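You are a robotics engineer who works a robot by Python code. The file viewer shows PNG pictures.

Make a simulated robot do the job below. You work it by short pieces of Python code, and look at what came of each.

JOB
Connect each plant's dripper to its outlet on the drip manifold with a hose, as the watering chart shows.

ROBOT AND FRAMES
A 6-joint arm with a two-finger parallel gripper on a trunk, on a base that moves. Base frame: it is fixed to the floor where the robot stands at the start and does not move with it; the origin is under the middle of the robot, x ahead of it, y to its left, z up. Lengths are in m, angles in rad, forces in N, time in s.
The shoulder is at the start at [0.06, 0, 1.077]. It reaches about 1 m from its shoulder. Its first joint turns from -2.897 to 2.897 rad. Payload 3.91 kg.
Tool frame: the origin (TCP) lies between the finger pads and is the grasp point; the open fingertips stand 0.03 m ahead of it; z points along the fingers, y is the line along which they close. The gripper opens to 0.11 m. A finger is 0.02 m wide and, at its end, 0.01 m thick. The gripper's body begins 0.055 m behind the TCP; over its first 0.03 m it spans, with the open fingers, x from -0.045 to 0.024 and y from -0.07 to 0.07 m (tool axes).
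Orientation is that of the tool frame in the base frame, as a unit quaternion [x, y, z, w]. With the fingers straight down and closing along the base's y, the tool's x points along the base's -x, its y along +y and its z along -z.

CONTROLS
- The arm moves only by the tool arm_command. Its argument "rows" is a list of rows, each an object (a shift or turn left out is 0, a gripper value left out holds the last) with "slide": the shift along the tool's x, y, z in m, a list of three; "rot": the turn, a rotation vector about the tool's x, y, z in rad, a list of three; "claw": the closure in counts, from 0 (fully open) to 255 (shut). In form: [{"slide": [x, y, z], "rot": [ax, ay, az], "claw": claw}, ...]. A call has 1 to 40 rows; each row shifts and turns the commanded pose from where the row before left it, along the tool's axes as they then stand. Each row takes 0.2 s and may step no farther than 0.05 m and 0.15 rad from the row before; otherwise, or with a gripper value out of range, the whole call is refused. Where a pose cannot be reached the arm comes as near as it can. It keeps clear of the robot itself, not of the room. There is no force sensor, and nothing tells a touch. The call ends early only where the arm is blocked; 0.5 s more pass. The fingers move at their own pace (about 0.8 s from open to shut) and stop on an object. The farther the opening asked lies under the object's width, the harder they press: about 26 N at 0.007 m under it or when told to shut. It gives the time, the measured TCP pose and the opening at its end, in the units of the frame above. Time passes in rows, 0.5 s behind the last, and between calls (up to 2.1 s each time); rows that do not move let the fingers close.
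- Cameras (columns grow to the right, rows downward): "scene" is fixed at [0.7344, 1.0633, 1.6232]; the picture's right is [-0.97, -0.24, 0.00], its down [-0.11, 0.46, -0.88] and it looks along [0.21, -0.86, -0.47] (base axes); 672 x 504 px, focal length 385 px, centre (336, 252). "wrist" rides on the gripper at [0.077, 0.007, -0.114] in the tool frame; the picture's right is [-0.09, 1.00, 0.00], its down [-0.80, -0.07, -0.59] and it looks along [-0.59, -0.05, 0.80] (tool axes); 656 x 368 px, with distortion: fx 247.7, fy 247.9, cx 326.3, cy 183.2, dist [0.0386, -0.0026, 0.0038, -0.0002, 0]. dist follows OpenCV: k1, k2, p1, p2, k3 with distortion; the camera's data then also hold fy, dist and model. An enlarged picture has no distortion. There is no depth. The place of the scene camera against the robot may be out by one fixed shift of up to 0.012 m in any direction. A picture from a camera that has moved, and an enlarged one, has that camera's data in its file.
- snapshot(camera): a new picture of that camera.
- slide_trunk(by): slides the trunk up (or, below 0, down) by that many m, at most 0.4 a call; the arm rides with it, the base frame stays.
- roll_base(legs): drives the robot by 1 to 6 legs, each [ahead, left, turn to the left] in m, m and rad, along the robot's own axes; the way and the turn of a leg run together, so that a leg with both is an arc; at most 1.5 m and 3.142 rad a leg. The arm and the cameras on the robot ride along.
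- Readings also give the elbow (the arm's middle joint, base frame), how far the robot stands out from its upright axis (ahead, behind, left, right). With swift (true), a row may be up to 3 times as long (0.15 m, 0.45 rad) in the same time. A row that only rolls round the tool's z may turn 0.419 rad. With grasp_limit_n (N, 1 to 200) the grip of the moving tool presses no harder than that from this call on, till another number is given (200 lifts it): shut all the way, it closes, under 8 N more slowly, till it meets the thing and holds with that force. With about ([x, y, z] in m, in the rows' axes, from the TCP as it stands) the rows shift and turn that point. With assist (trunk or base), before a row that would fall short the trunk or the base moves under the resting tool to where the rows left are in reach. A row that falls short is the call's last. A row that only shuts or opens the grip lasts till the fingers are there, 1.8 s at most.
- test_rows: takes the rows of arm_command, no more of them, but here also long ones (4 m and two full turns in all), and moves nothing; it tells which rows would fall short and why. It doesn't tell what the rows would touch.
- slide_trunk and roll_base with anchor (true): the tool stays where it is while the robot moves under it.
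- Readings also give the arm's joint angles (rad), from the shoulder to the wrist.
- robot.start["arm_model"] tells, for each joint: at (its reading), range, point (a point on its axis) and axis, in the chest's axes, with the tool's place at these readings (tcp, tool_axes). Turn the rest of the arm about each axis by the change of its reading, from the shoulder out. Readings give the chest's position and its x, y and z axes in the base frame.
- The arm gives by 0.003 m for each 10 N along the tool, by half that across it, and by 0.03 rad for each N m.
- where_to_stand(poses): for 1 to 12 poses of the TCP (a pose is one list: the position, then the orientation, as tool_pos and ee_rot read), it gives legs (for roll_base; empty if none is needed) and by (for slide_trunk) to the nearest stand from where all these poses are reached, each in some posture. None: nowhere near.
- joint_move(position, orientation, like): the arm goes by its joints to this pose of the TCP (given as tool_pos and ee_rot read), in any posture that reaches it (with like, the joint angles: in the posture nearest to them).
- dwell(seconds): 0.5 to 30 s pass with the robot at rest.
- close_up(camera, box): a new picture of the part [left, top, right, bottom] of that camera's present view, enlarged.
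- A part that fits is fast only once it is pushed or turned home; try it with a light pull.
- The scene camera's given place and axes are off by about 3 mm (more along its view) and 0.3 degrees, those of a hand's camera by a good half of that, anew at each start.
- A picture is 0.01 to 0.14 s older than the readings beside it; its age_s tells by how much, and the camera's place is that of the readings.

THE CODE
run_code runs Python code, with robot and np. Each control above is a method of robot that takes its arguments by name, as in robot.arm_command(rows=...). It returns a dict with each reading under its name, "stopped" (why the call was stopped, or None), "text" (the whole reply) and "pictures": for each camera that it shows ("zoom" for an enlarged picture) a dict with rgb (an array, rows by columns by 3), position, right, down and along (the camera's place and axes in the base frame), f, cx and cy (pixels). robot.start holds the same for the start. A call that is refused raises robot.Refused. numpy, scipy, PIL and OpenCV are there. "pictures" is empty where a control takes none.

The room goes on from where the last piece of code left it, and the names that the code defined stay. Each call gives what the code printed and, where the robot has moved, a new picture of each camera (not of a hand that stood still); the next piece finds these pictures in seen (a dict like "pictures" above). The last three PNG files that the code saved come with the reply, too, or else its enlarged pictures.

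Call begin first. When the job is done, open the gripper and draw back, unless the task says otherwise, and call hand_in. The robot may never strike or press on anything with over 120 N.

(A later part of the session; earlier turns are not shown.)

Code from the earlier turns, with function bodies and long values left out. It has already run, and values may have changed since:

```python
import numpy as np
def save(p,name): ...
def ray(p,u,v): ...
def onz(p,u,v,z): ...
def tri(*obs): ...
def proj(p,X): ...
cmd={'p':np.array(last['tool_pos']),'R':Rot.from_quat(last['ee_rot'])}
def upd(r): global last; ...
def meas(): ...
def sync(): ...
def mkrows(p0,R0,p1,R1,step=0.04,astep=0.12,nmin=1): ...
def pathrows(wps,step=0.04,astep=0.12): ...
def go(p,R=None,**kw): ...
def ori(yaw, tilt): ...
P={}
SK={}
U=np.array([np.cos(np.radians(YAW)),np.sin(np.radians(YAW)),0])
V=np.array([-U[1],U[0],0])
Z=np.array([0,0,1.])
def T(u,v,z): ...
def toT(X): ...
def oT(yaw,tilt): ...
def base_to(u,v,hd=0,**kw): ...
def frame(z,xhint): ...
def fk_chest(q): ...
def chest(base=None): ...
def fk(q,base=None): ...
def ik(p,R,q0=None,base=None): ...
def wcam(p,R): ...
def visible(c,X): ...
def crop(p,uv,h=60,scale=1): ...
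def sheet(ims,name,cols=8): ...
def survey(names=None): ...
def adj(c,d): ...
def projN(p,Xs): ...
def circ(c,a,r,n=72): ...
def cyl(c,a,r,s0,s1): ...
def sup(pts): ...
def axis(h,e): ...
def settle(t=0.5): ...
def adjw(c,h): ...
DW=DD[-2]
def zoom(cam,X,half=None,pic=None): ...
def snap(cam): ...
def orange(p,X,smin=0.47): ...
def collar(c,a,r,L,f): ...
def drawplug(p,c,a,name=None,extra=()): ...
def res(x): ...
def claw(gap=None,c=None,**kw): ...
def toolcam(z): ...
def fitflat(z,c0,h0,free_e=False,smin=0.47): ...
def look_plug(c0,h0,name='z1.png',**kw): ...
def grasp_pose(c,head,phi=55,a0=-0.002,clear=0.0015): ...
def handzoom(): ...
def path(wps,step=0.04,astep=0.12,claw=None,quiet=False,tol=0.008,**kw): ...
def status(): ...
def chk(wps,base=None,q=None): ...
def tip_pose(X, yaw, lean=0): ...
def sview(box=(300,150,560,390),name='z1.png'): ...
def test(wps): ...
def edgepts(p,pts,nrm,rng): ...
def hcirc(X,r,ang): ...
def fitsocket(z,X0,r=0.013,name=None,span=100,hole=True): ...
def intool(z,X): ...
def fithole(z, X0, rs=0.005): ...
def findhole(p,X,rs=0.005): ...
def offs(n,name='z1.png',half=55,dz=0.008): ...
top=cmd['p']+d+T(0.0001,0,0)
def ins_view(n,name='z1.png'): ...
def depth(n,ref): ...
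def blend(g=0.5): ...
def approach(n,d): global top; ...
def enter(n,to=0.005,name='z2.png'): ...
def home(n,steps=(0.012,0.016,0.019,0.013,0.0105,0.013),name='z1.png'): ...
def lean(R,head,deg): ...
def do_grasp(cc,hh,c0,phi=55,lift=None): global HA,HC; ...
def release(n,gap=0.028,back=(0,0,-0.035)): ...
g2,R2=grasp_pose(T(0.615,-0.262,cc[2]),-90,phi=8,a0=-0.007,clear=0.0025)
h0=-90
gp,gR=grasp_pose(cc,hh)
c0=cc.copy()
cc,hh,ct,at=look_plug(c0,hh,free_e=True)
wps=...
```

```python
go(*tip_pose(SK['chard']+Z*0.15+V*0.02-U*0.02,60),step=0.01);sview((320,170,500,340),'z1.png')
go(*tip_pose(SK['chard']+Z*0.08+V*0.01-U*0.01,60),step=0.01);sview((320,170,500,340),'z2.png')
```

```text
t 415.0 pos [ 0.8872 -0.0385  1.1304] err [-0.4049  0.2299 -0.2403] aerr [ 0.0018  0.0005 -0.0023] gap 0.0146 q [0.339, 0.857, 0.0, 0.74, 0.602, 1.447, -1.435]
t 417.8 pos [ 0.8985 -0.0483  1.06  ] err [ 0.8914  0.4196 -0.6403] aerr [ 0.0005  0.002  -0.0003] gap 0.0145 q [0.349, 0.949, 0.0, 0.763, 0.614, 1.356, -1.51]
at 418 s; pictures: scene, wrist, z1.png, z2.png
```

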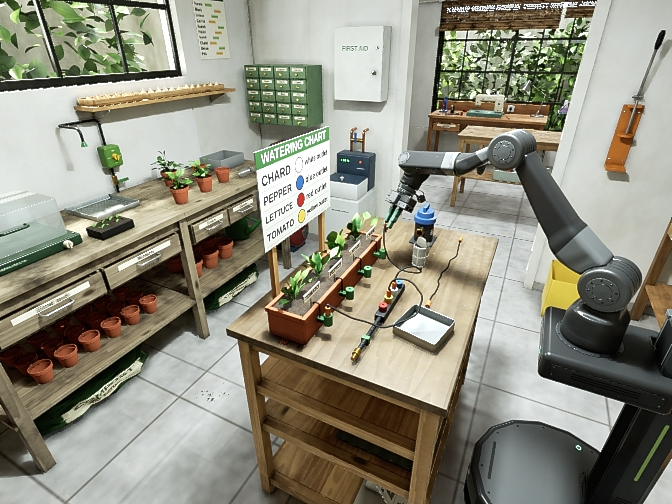

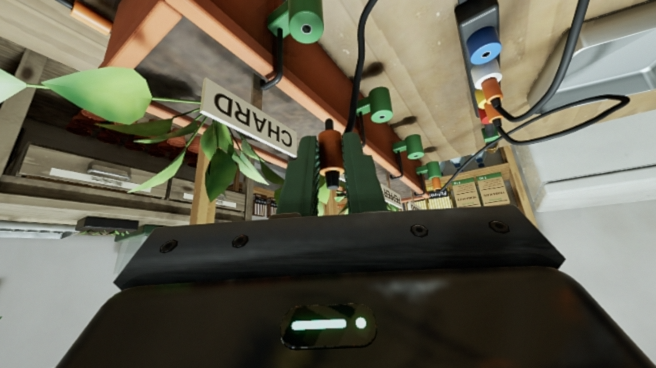

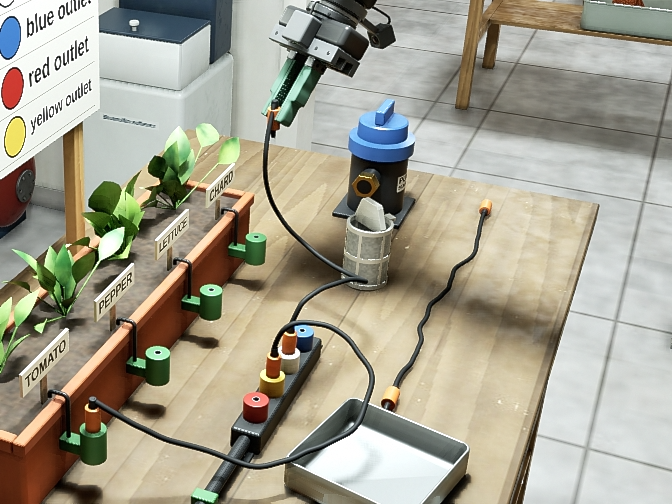

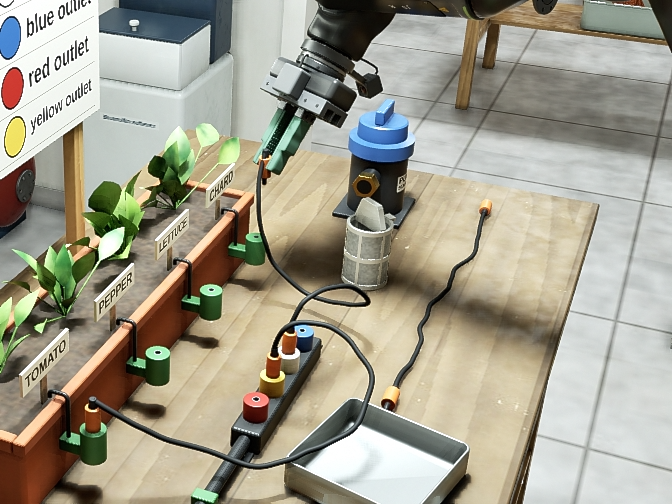

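```python
go(*tip_pose(SK['chard']+Z*0.03,60),step=0.008);settle();blend(0.5);sview((330,200,470,330),'z2.png')
d=offs('chard',half=62,dz=0.015)
save(zoom('scene',SK['chard']+Z*0.02),'z3.png')
```

```text
t 419.6 pos [ 0.9094 -0.0586  1.0103] err [ 1.7906  0.107  -0.3403] aerr [0.0022 0.0027 0.0002] gap 0.0145 q [0.358, 1.033, 0.0, 0.744, 0.623, 1.309, -1.555]
hole - tip (mm) [ -0.641    1.5182 -30.7002] fit 0.24 vs map [-0.096   2.4957 -0.6335]
at 420 s; pictures: scene, wrist, z2.png, z1.png, z3.png
```

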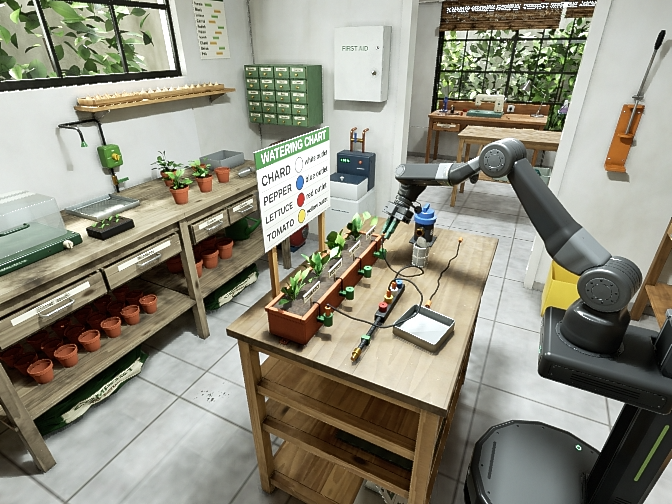

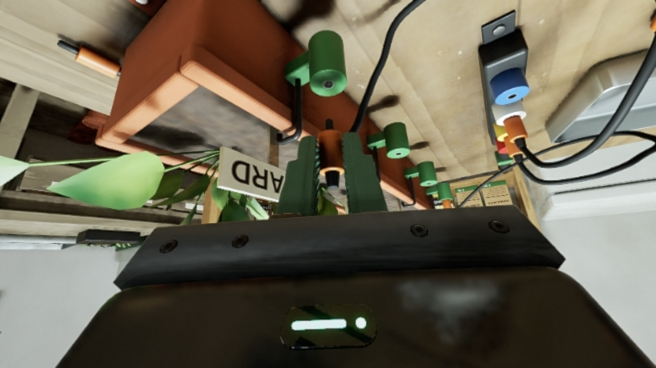

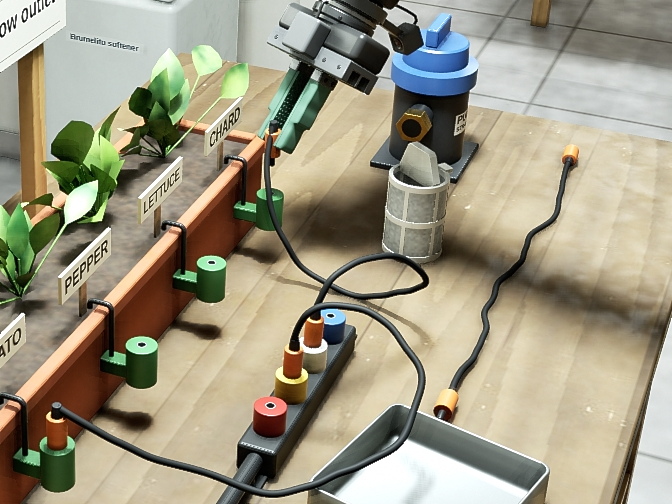

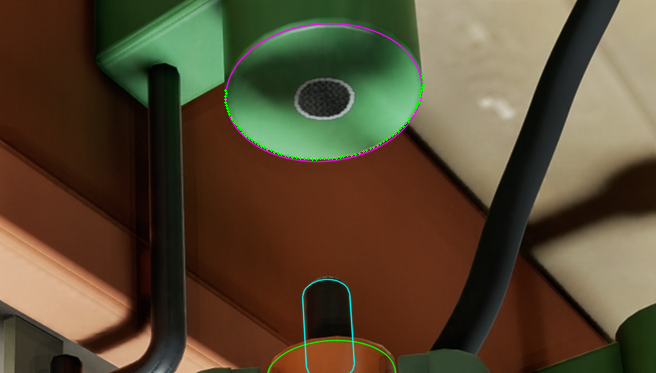

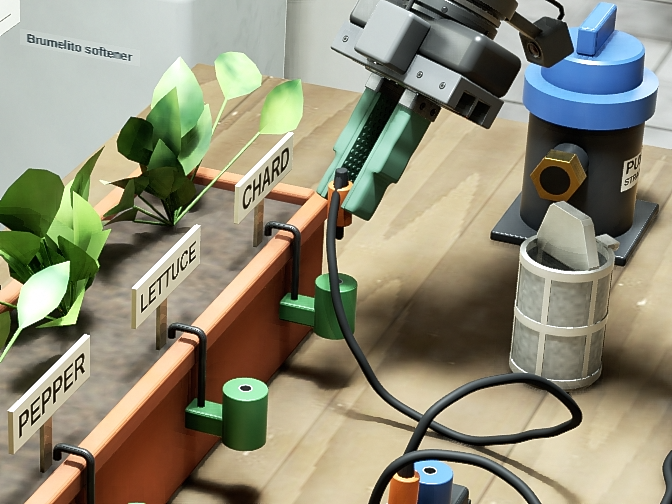

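```python
d=approach('chard',d)
if np.linalg.norm(d[:2])<0.002:
    enter('chard');save(zoom('scene',SK['chard']+Z*0.02),'z3.png')
```

```text
hole - tip (mm) [-0.3392  0.9072 -8.9064] fit 0.26 vs map [-0.1194  2.1288 -0.7687]
t 424.0 pos [ 0.9081 -0.056   0.9788] err [0.601  0.2588 2.7364] aerr [ 0.0025 -0.0025  0.0009] gap 0.0146 q [0.356, 1.066, 0.0, 0.773, 0.637, 1.253, -1.595]
at 424 s; pictures: scene, wrist, z1.png, z2.png, z3.png
```

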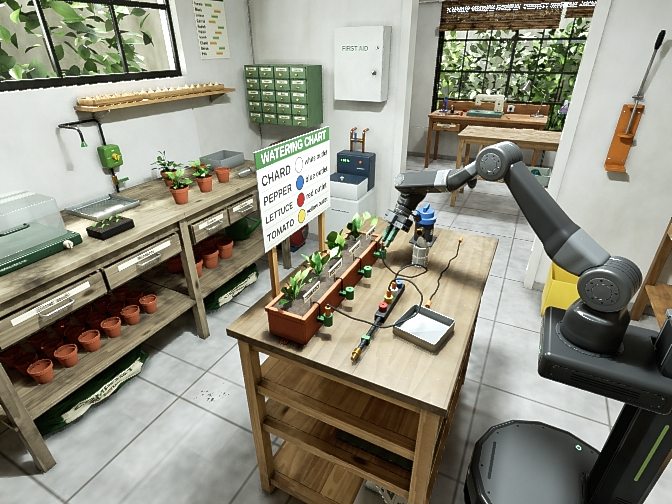

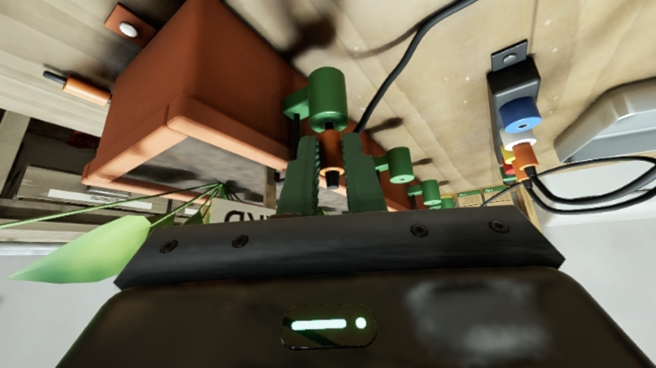

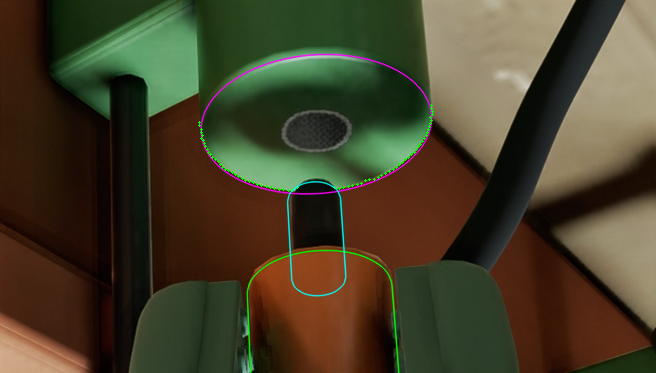

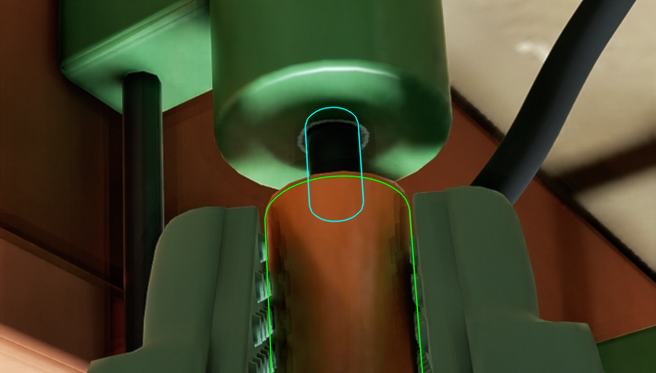

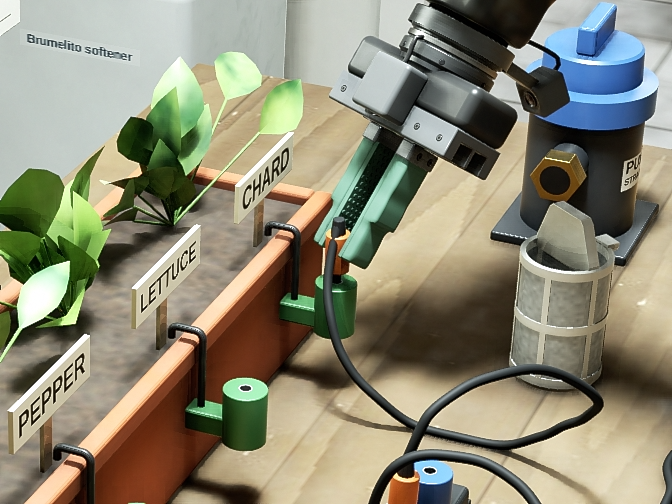

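```python
home('chard',steps=(0.005,0.007,0.009))
```

```text
0.005 lag mm 2.6
0.007 lag mm 2.2
0.009 lag mm 3.2
at 428 s; pictures: scene, wrist, z1.png
```

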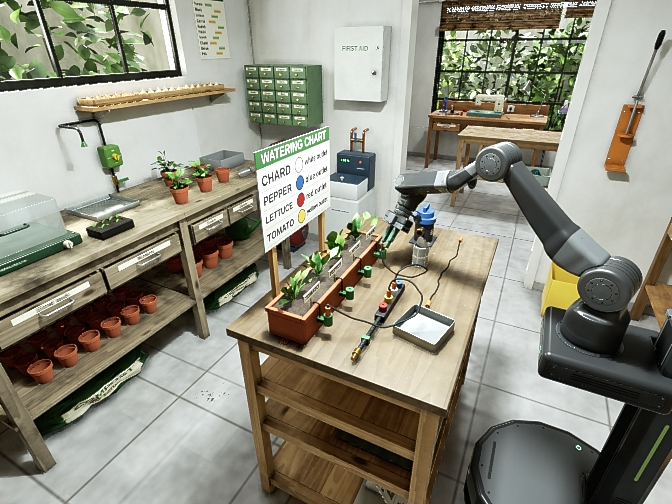

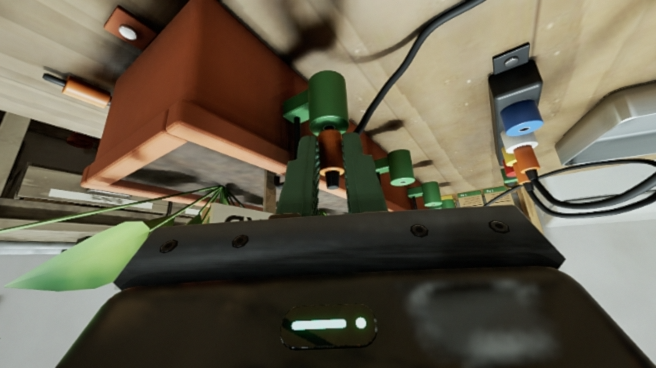

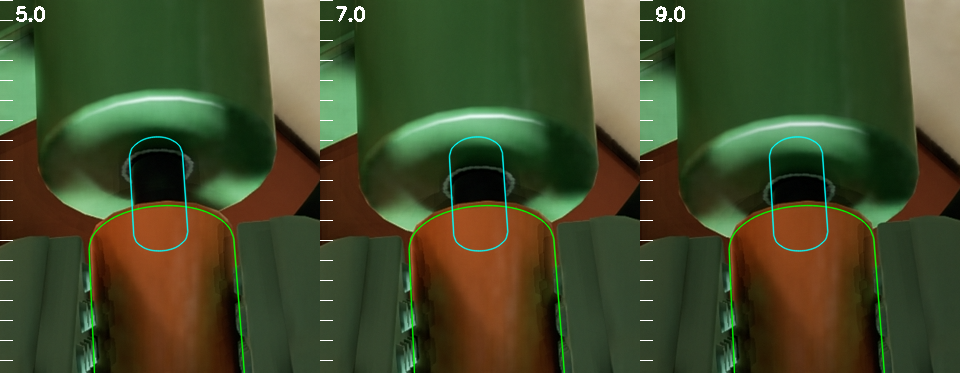

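```python
top=top-Z*0.001
home('chard');save(zoom('scene',SK['chard']+Z*0.02),'z2.png')
```

```text
0.012 lag mm 5.6
0.016 lag mm 5.7
0.019 lag mm 8.6
0.013 lag mm 2.7
0.0105 lag mm 0.4
0.013 lag mm 2.8
at 437 s; pictures: scene, wrist, z1.png, z2.png
```

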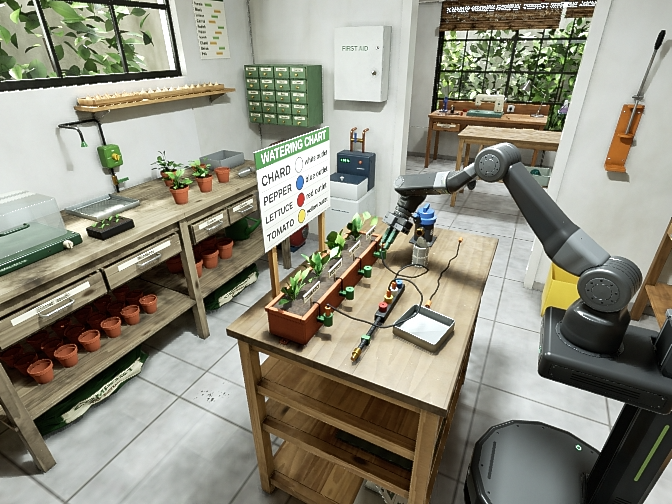

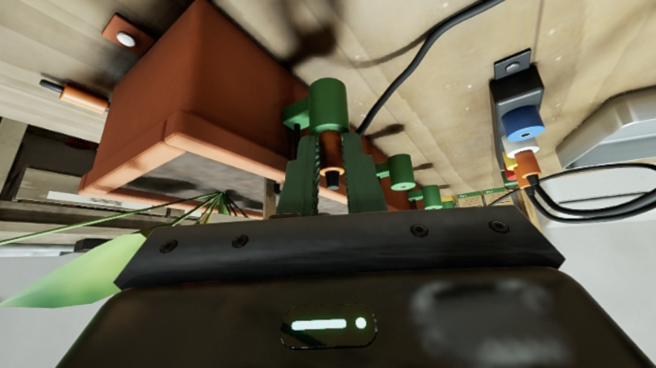

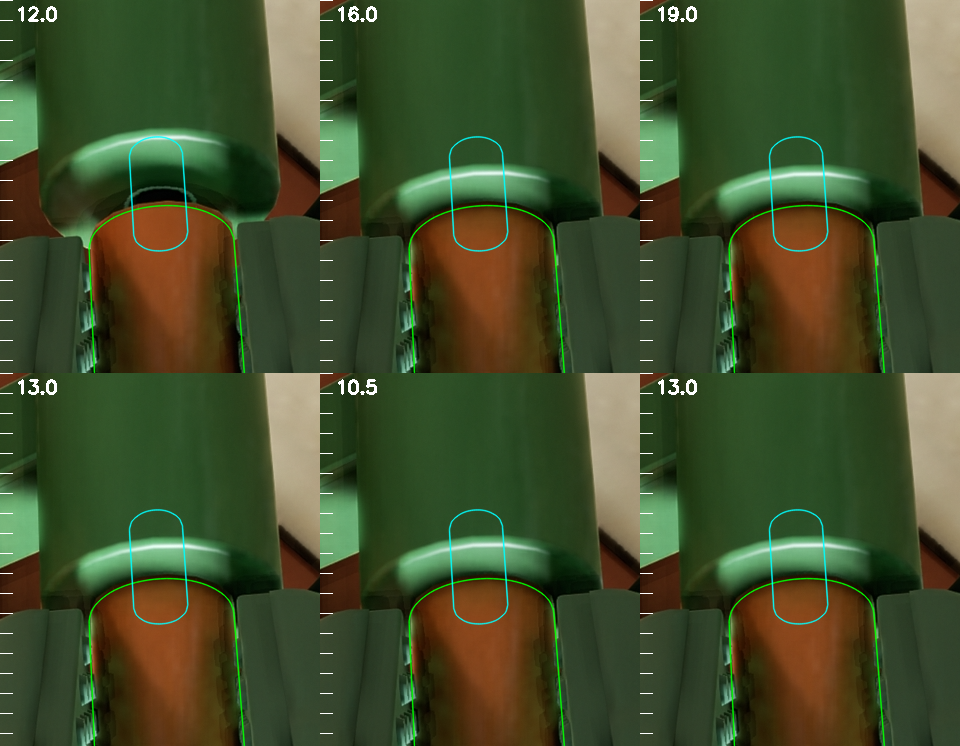

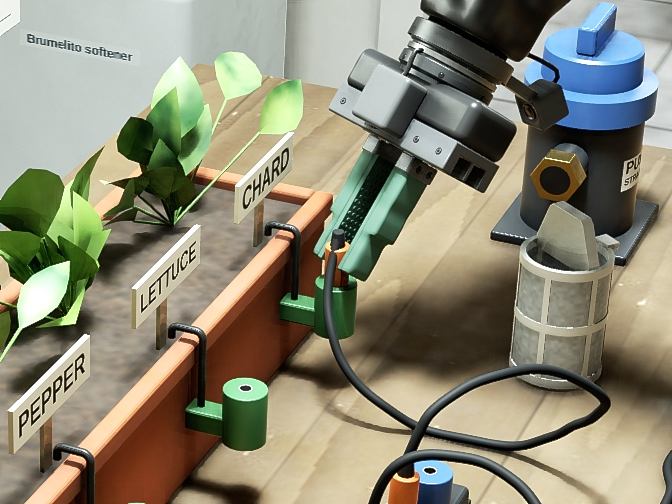

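```python
release('chard',gap=0.026)
wps=[(cmd['p']+T(-0.02,-0.02,0.1),None),(T(0.76,0.02,1.22),oT(0,-5))]
if test(wps): path(wps,step=0.03);settle();blend(0.7);sview((280,190,520,390),name='z1.png')
claw(0.1);settle()
z=robot.close_up(camera='wrist',box=[170,0,530,200])['pictures']['zoom'];save(z,'z2.png');P['top2']=adjw(z,DW)
```

```text
gap 0.0261 None
6 every row is in reach
t 445.1 pos [0.76   0.0197 1.2183] err [-0.0442 -0.3433 -1.7   ] aerr [0.0026 0.003  0.0022] gap 0.026 q [0.079, 0.571, 0.0, 0.979, -0.007, 1.681, -0.084]
gap 0.0997 None
at 447 s; pictures: scene, wrist, z3.png, z1.png, z2.png
```

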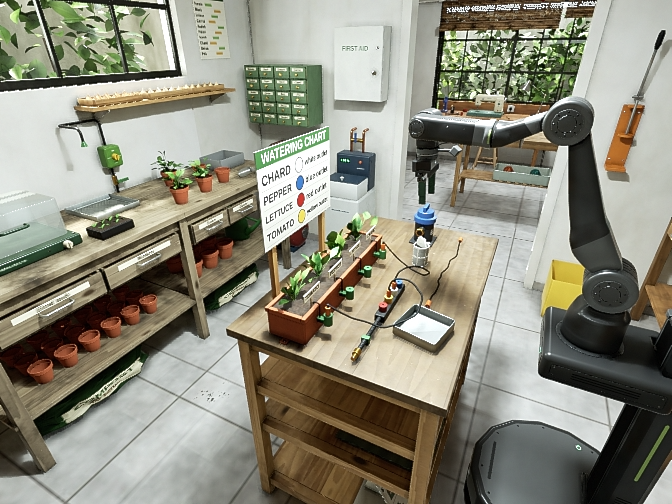

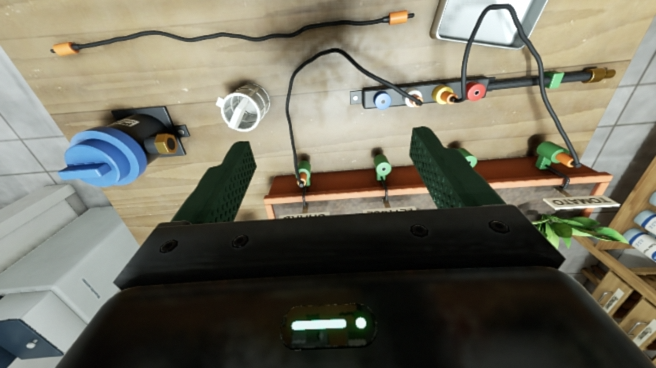

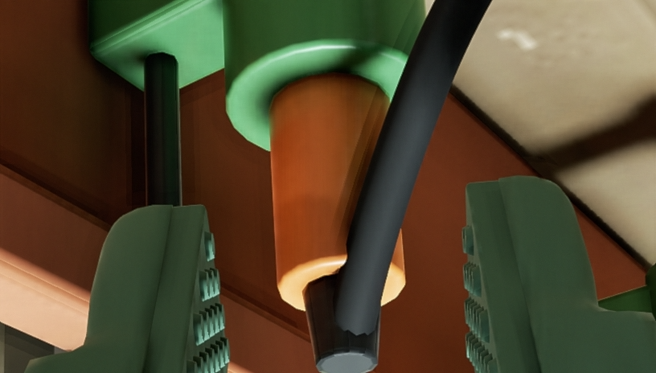

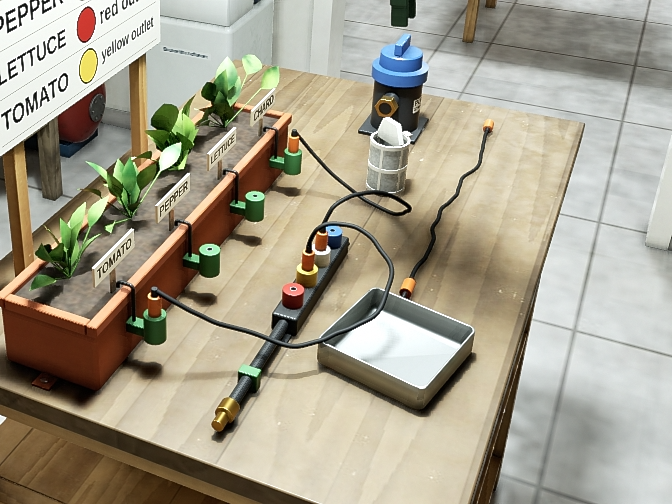

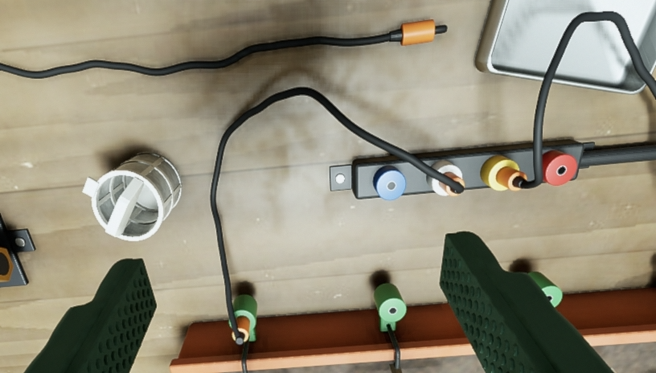

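```python
w=snap('wrist');c0=onz(w,65,49,0.868);print(toT(c0));h0=-92
gp,gR=grasp_pose(c0,h0)
wps=[(T(0.67,-0.3,1.15),oT(60,-20)),(gp+Z*0.14-U*0.02,gR),(gp+Z*0.04,gR)]
chk(wps)
if test(wps):
    path(wps,step=0.025,astep=0.1,claw=160);settle();blend(0.7)
    cc,hh,ct,at=look_plug(c0,h0,free_e=True)
    sview((380,180,540,310),name='z2.png')
```

```text
[ 0.6876 -0.4006  0.868 ]
[ 0.67 -0.3   1.15] q [ 0.56  0.72  0.    1.03 -0.36  1.39 -1.54] err 0.0000 margin 0.34 dq 0.30
[ 0.668 -0.38   1.027] q [ 0.64  0.87  0.    1.5  -1.48  0.74 -1.01] err 0.0000 margin 0.88 dq 0.53
[ 0.688 -0.38   0.927] q [ 0.64  1.06  0.    1.46 -1.64  0.74 -0.79] err 0.0000 margin 0.99 dq 0.22
9 every row is in reach
t 453.7 pos [ 0.6907 -0.3786  0.9283] err [2.3012 1.1295 1.4012] aerr [ 0.0036 -0.0028  0.0024] gap 0.0407 q [0.641, 1.059, 0.0, 1.461, -1.644, 0.735, -0.784]
plug [ 0.6879 -0.4014  0.8694] head -85.3 el 1.1 rms 0.46 | by cmd [ 0.6878 -0.3998  0.8688] -85.4 | tool [-36.2264   1.931   51.0783] [ 0.5874 -0.1131  0.8014]
at 454 s; pictures: scene, wrist, z1.png, z2.png
```

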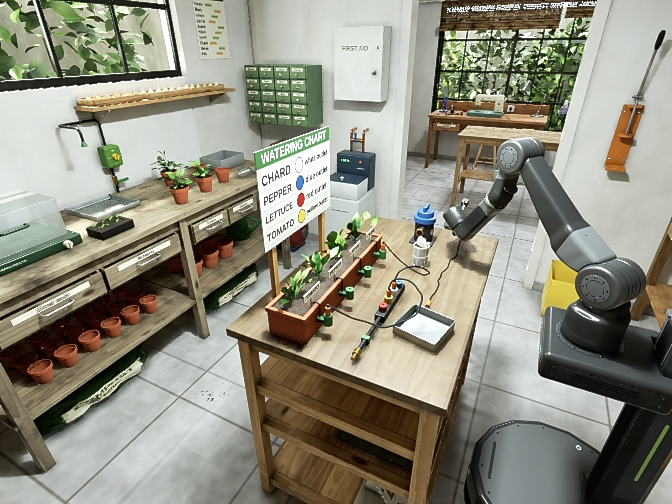

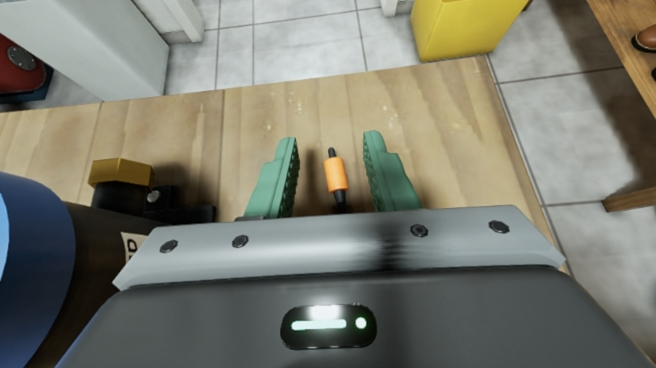

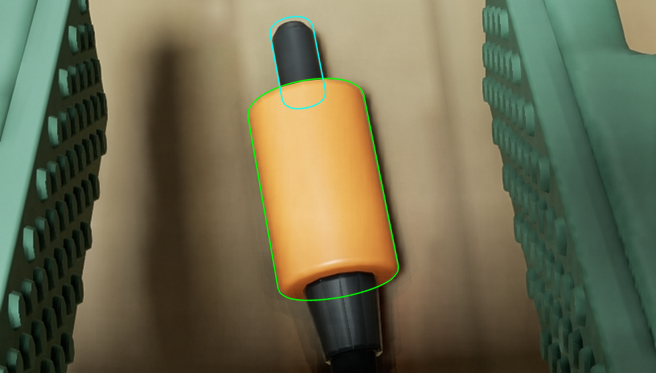

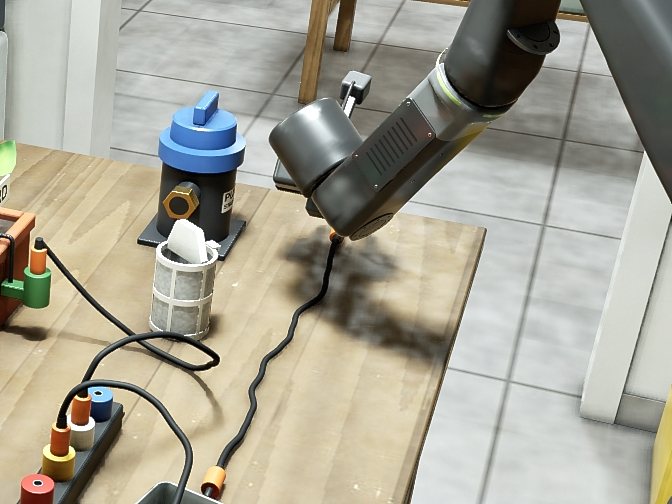

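```python
gp,gR=grasp_pose(cc,hh);go(gp+Z*0.02,gR,step=0.007,quiet=True);settle()
c0=cc.copy();cc,hh,ct,at=look_plug(c0,hh,free_e=True)
do_grasp(cc,hh,c0,lift=Z*0.04-U*0.01)
```

```text
plug [ 0.6871 -0.3999  0.8692] head -85.4 el 1.1 rms 0.66 | by cmd [ 0.6888 -0.3988  0.8686] -85.3 | tool [-20.6109  -1.0731  38.6737] [ 0.5888 -0.0023  0.8083]
plug [ 0.6875 -0.3992  0.8695] head -85.2 el 0.2 rms 0.82 | by cmd [ 0.6887 -0.3974  0.8688] -84.9 | tool [-4.542   0.0307 26.9646] [ 0.5766 -0.0057  0.8171]
axis above corner 0.006212012445627304
gap 0.0217 None
gap 0.0146 None
[-0.0045  0.      0.027 ] 34.50461889923025
t 461.1 pos [ 0.6748 -0.3797  0.9274] err [-2.268  -1.7142 -0.6058] aerr [ 0.0022 -0.     -0.0024] gap 0.0146 q [0.702, 1.026, 0.0, 1.541, -1.862, 0.653, -0.686]
at 462 s; pictures: scene, wrist, z1.png, z2.png
```

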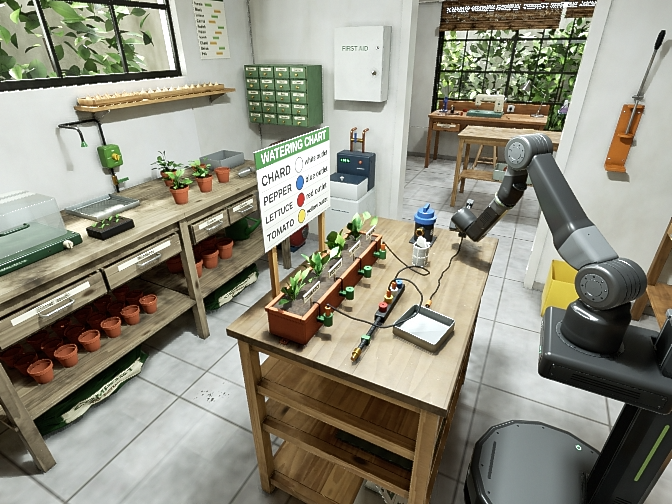

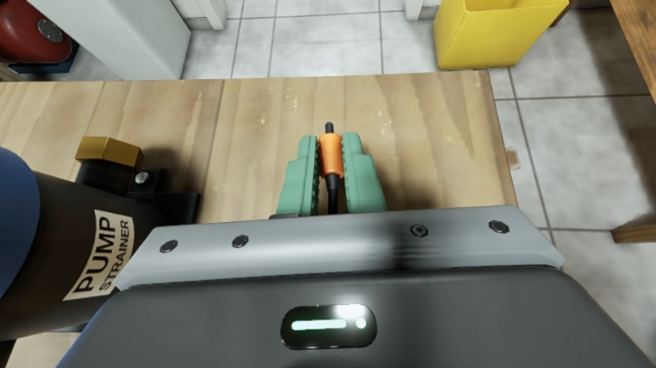

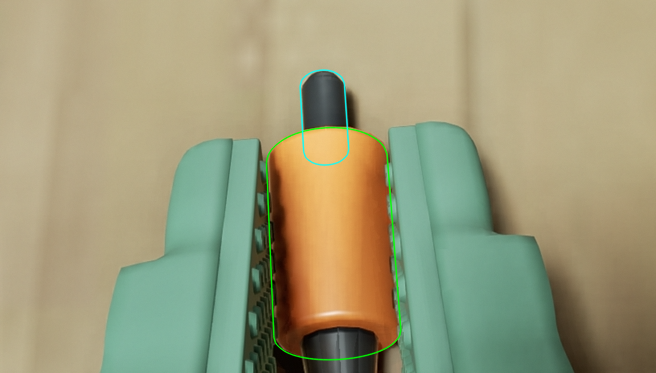

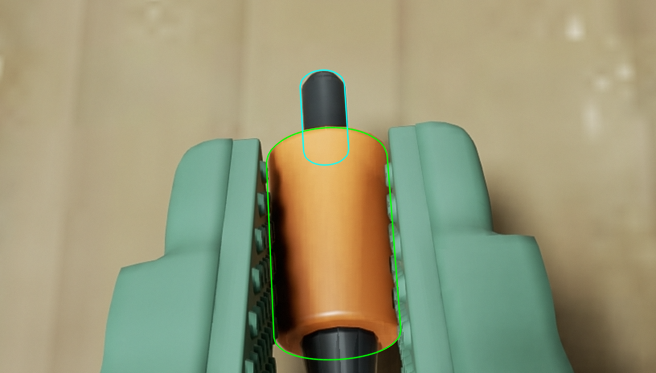

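```python
blend(0.6)
wps=[(T(0.65,-0.33,1.08),oT(92,-35)),(T(0.62,-0.26,1.25),oT(90,-5)),(T(0.58,-0.22,1.37),lean(oT(90,8),-45,15))]
wps2=[(T(0.565,-0.2,1.375),oT(20,20)),(T(0.57,-0.19,1.37),oT(-40,22)),(T(0.62,-0.19,1.355),oT(-90,22)),(T(0.65,-0.185,1.34),oT(-105,22))]
chk(wps+wps2)
if test(wps+wps2):
    path(wps,step=0.016,astep=0.07);settle(1);sview((330,80,620,380),'z1.png');blend()
```

```text
[ 0.65 -0.33  1.08] q [ 0.59  0.67  0.    1.45 -0.73  0.77 -1.73] err 0.0000 margin 1.09 dq 0.57
[ 0.62 -0.26  1.25] q [ 0.64  0.51  0.    0.99 -0.07  1.58 -2.21] err 0.0000 margin 0.42 dq 0.31
[ 0.58 -0.22  1.37] q [ 0.68  0.34  0.    0.88  0.08  1.75 -2.25] err 0.0000 margin 0.26 dq 0.10
[ 0.565 -0.2    1.375] q [ 0.78  0.29  0.    0.91  0.32  1.77 -1.04] err 0.0000 margin 0.20 dq 0.20
[ 0.57 -0.19  1.37] q [ 0.59  0.16  0.    1.14 -0.04  1.46  0.1 ] err 0.0000 margin 0.32 dq 0.25
[ 0.62  -0.19   1.355] q [ 0.42  0.33  0.    1.04 -0.35  1.61  1.11] err 0.0000 margin 0.40 dq 0.27
[ 0.65  -0.185  1.34 ] q [ 0.37  0.43  0.    0.95 -0.39  1.7   1.4 ] err 0.0000 margin 0.31 dq 0.29
17 every row is in reach
t 469.1 pos [ 0.5777 -0.218   1.3693] err [-2.3454  1.9555 -0.7   ] aerr [-0.0031 -0.0015  0.0003] gap 0.0146 q [0.684, 0.333, 0.0, 0.888, 0.082, 1.744, -2.251]
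at 472 s; pictures: scene, wrist, z1.png
```

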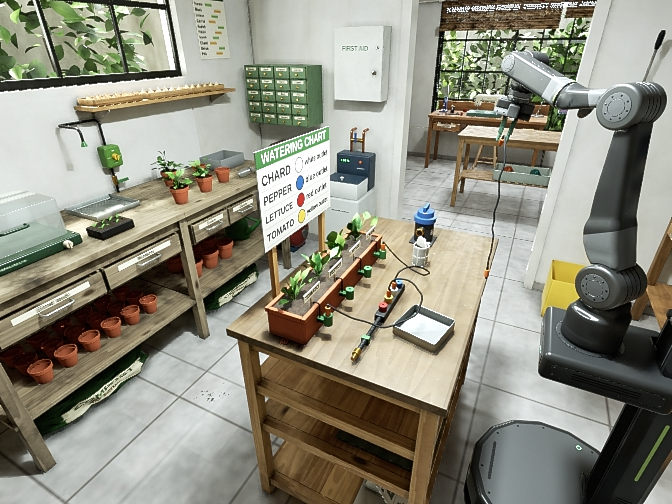

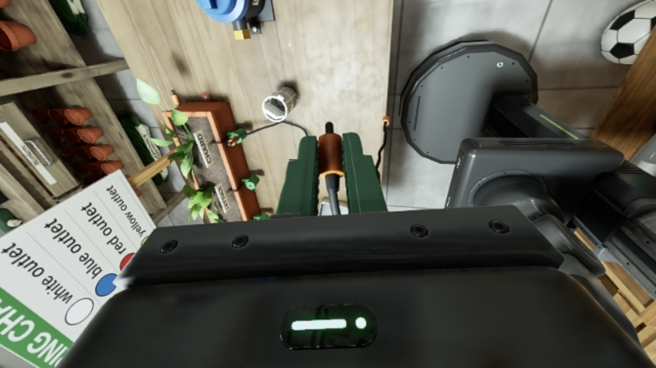

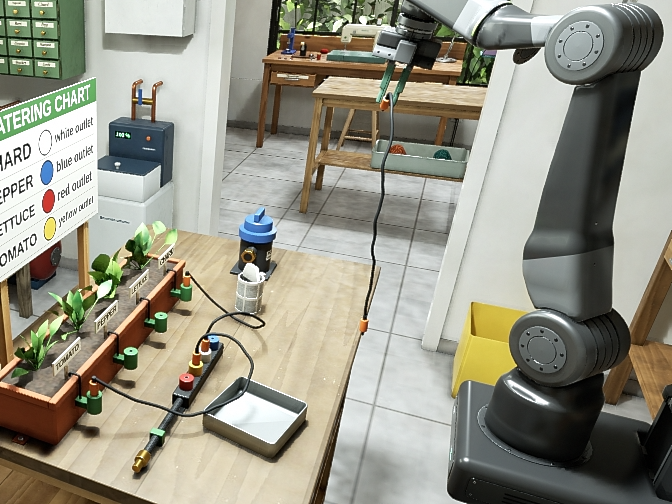

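```python
wps2=[(T(0.59,-0.21,1.385),lean(oT(80,8),-45,15)),(T(0.565,-0.2,1.38),oT(20,20)),(T(0.57,-0.19,1.375),oT(-40,22)),(T(0.62,-0.19,1.355),oT(-90,22)),(T(0.655,-0.185,1.345),oT(-105,22))]
if test(wps2):
    path(wps2,step=0.012,astep=0.05);settle(1.5);sview((330,80,620,380),'z1.png');blend()
```

```text
12 every row is in reach
t 489.8 pos [ 0.6549 -0.1857  1.3461] err [-0.1317 -0.7474  1.1   ] aerr [-0.0056  0.0024 -0.0005] gap 0.0146 q [0.374, 0.445, 0.0, 0.918, -0.391, 1.717, 1.388]
at 492 s; pictures: scene, wrist, z1.png
```

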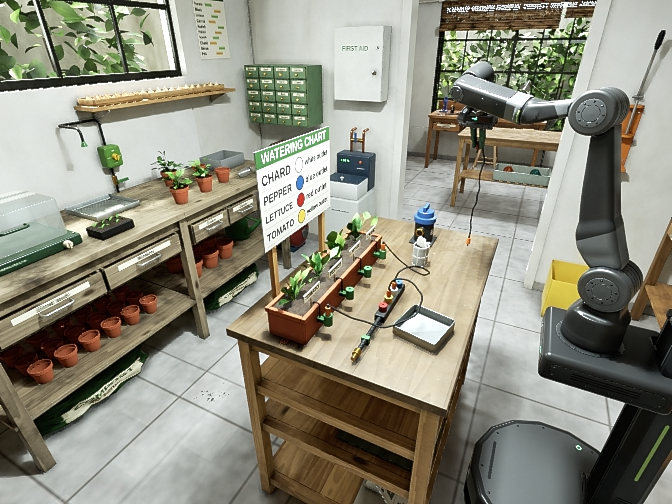

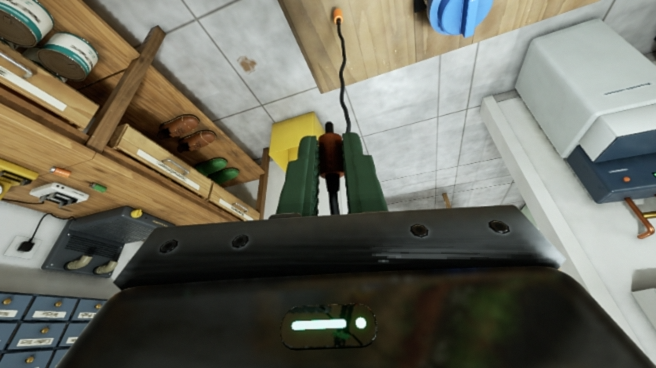

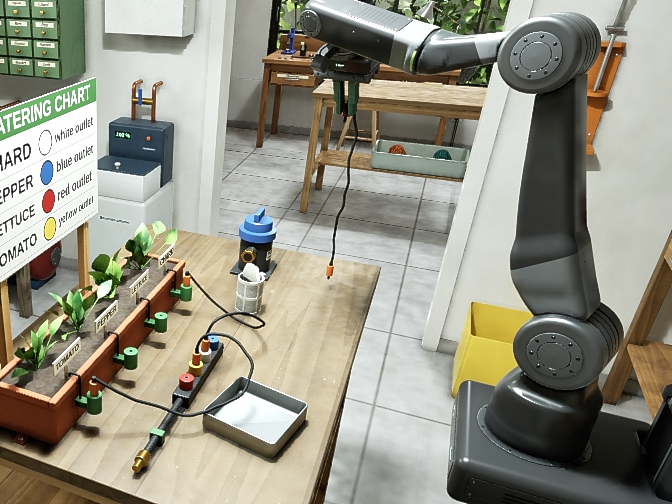

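```python
w=snap('wrist');s_=snap('scene')
X,e=tri((w,338,15),(s_,469,241));print(toT(X),e)
sh=0.615-toT(X)[0];print(sh)
u0=0.655+sh
wps=[(T(u0,-0.185,1.345),oT(-105,22)),(T(u0+0.002,-0.178,1.325),oT(-105,22)),(T(u0+0.018,-0.135,1.305),oT(-106,24)),(T(u0+0.048,-0.07,1.265),oT(-109,30)),(T(0.712,-0.005,1.205),oT(-113,35)),(T(0.762,0.06,1.115),oT(-119,35))]
chk(wps+[tip_pose(SK['blue']+Z*0.05,-128),tip_pose(SK['blue']-Z*0.015,-128)])
if test(wps):
    path(wps[:1],step=0.008,quiet=True);settle(1)
    path(wps[1:4],step=0.01,astep=0.05);sview((330,110,590,360),'z1.png')
    path(wps[4:],step=0.012,astep=0.05);sview((330,150,590,380),'z2.png');blend()
```

```text
[ 0.644 -0.313  0.912] [0.0024 0.0024]
-0.028961998300021996
[ 0.626 -0.185  1.345] q [ 0.39  0.38  0.    1.   -0.38  1.69  1.38] err 0.0000 margin 0.32 dq 0.09
[ 0.628 -0.178  1.325] q [ 0.38  0.38  0.    1.07 -0.38  1.64  1.41] err 0.0000 margin 0.36 dq 0.07
[ 0.644 -0.135  1.305] q [ 0.27  0.36  0.    1.15 -0.42  1.62  1.56] err 0.0000 margin 0.38 dq 0.14
[ 0.674 -0.07   1.265] q [ 0.09  0.41  0.    1.25 -0.51  1.62  1.82] err 0.0000 margin 0.39 dq 0.27
[ 0.712 -0.005  1.205] q [-0.06  0.54  0.    1.27 -0.54  1.63  2.08] err 0.0000 margin 0.38 dq 0.26
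[0.762 0.06  1.115] q [-0.16  0.74  0.    1.18 -0.47  1.62  2.31] err 0.0000 margin 0.39 dq 0.12
[0.813 0.123 1.004] q [-0.23  1.01  0.    0.98 -0.37  1.63  2.53] err 0.0000 margin 0.38 dq 0.14
[0.813 0.123 0.939] q [-0.23  1.1   0.    1.01 -0.37  1.52  2.57] err 0.0000 margin 0.43 dq 0.11
7 every row is in reach
t 498.7 pos [ 0.674  -0.0706  1.2636] err [-0.0825 -0.6025 -1.4   ] aerr [ 0.0016 -0.0034 -0.0058] gap 0.0146 q [0.093, 0.403, 0.0, 1.255, -0.508, 1.609, 1.824]
t 504.9 pos [0.7641 0.0579 1.1124] err [ 2.0672 -2.1393 -2.6   ] aerr [-0.0035  0.0034 -0.0016] gap 0.0146 q [-0.157, 0.744, 0.0, 1.187, -0.473, 1.613, 2.311]
at 506 s; pictures: scene, wrist, z1.png, z2.png
```

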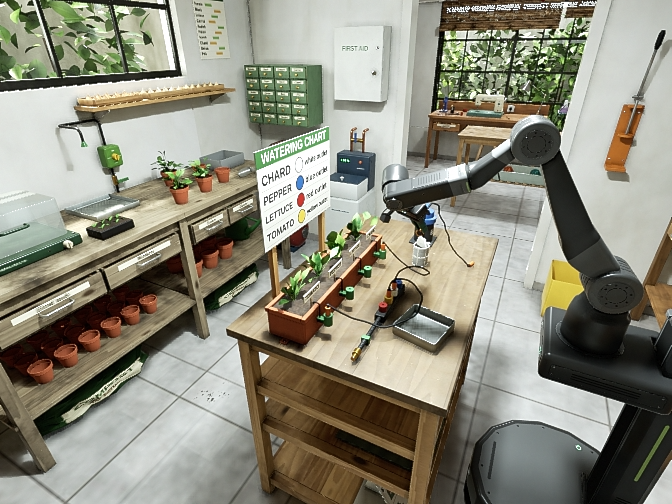

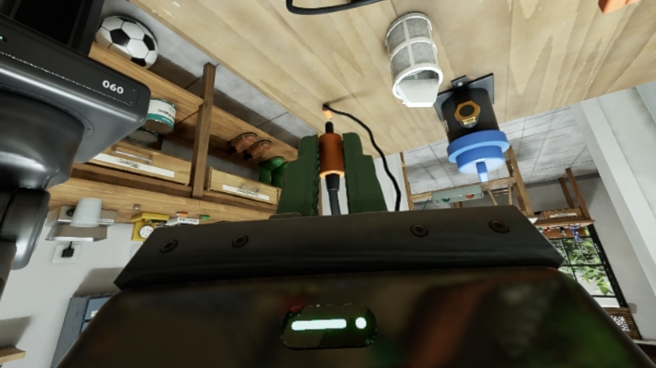

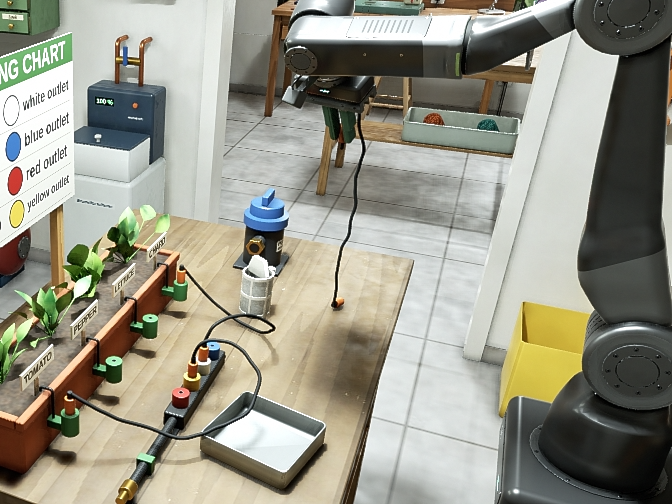

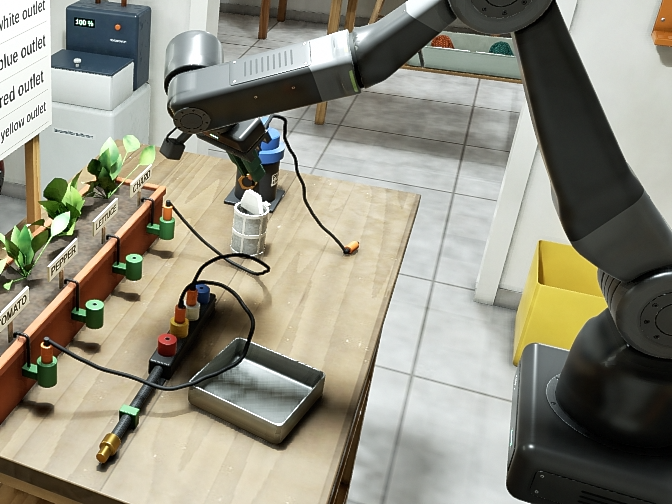

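```python
path([tip_pose(SK['blue']+Z*0.09,-116)],step=0.012,astep=0.05);sview((350,190,530,340),'z3.png')
path([tip_pose(SK['blue']+Z*0.04,-122)],step=0.01,astep=0.05);settle();blend();sview((350,190,530,340),'z2.png')
d=offs('blue',half=70,dz=0.02)
```

```text
t 511.1 pos [0.8095 0.1265 1.044 ] err [-0.4948  1.5505 -0.1349] aerr [ 0.0041 -0.0072 -0.0031] gap 0.0146 q [-0.253, 0.913, 0.0, 1.07, -0.442, 1.571, 2.374]
t 513.3 pos [0.8104 0.1241 0.994 ] err [-1.3586  0.0497 -0.1349] aerr [ 0.004  -0.0029 -0.0017] gap 0.0146 q [-0.237, 0.998, 0.0, 1.047, -0.405, 1.55, 2.47]
hole - tip (mm) [ -0.7893  -0.3616 -41.6946] fit 0.23 vs map [-0.1312 -0.3529  0.1273]
at 514 s; pictures: scene, wrist, z3.png, z2.png, z1.png
```

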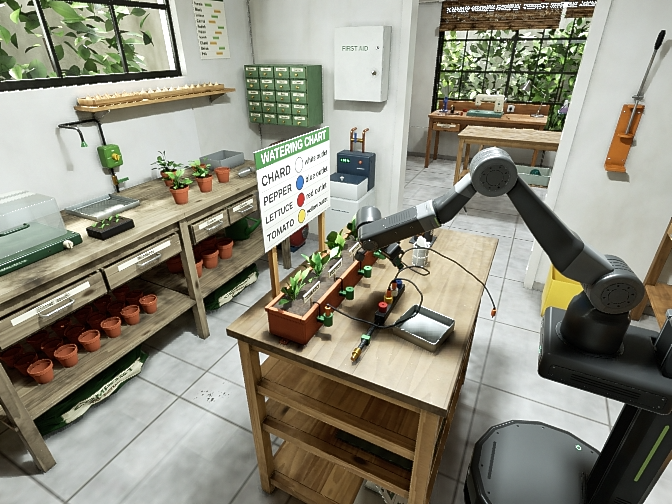

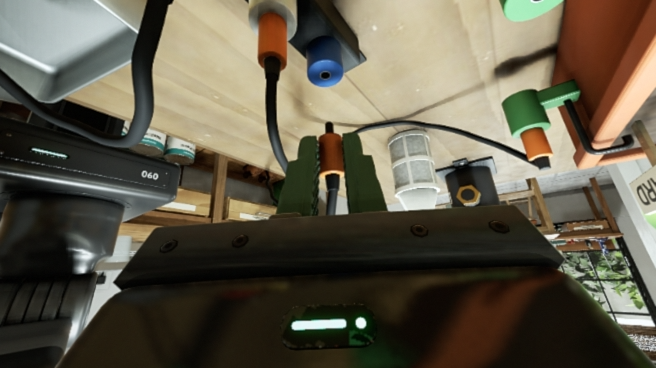

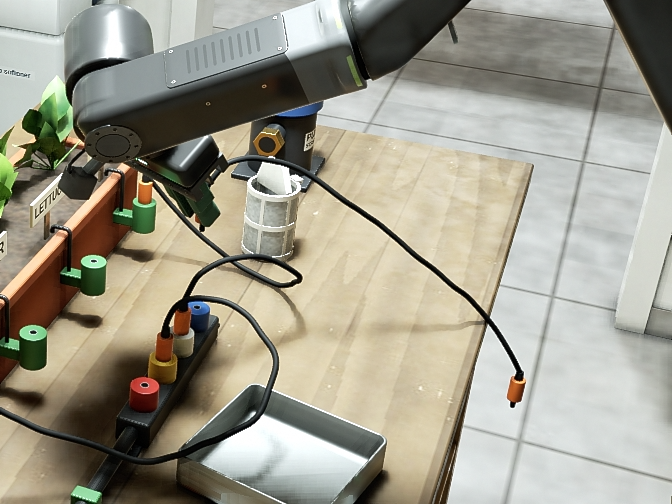

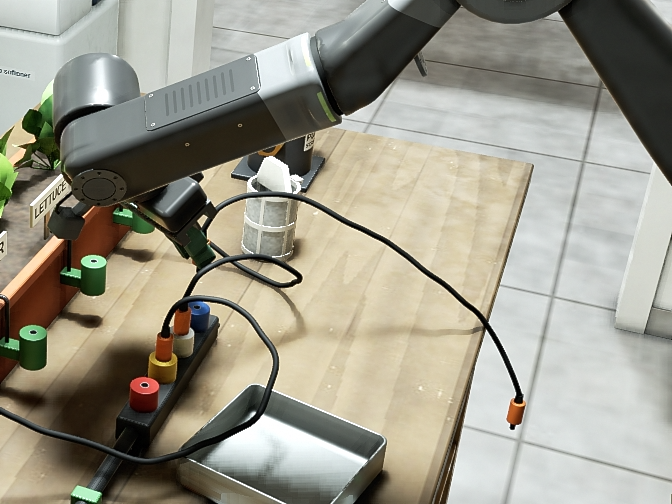

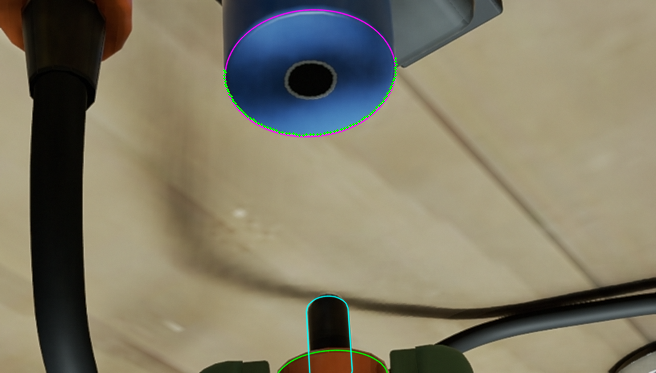

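```python
d=approach('blue',d)
if np.linalg.norm(d[:2])<0.002:
    enter('blue');save(zoom('scene',SK['blue']+Z*0.03),'z3.png')
```

```text
hole - tip (mm) [  1.4801  -0.6443 -10.22  ] fit 0.32 vs map [-2.0607 -0.3216 -0.5689]
t 519.1 pos [0.8126 0.1232 0.9486] err [1.0397 0.1503 1.2472] aerr [ 0.0014  0.0093 -0.0032] gap 0.0146 q [-0.237, 1.065, 0.0, 1.063, -0.405, 1.484, 2.499]
at 520 s; pictures: scene, wrist, z1.png, z2.png, z3.png
```

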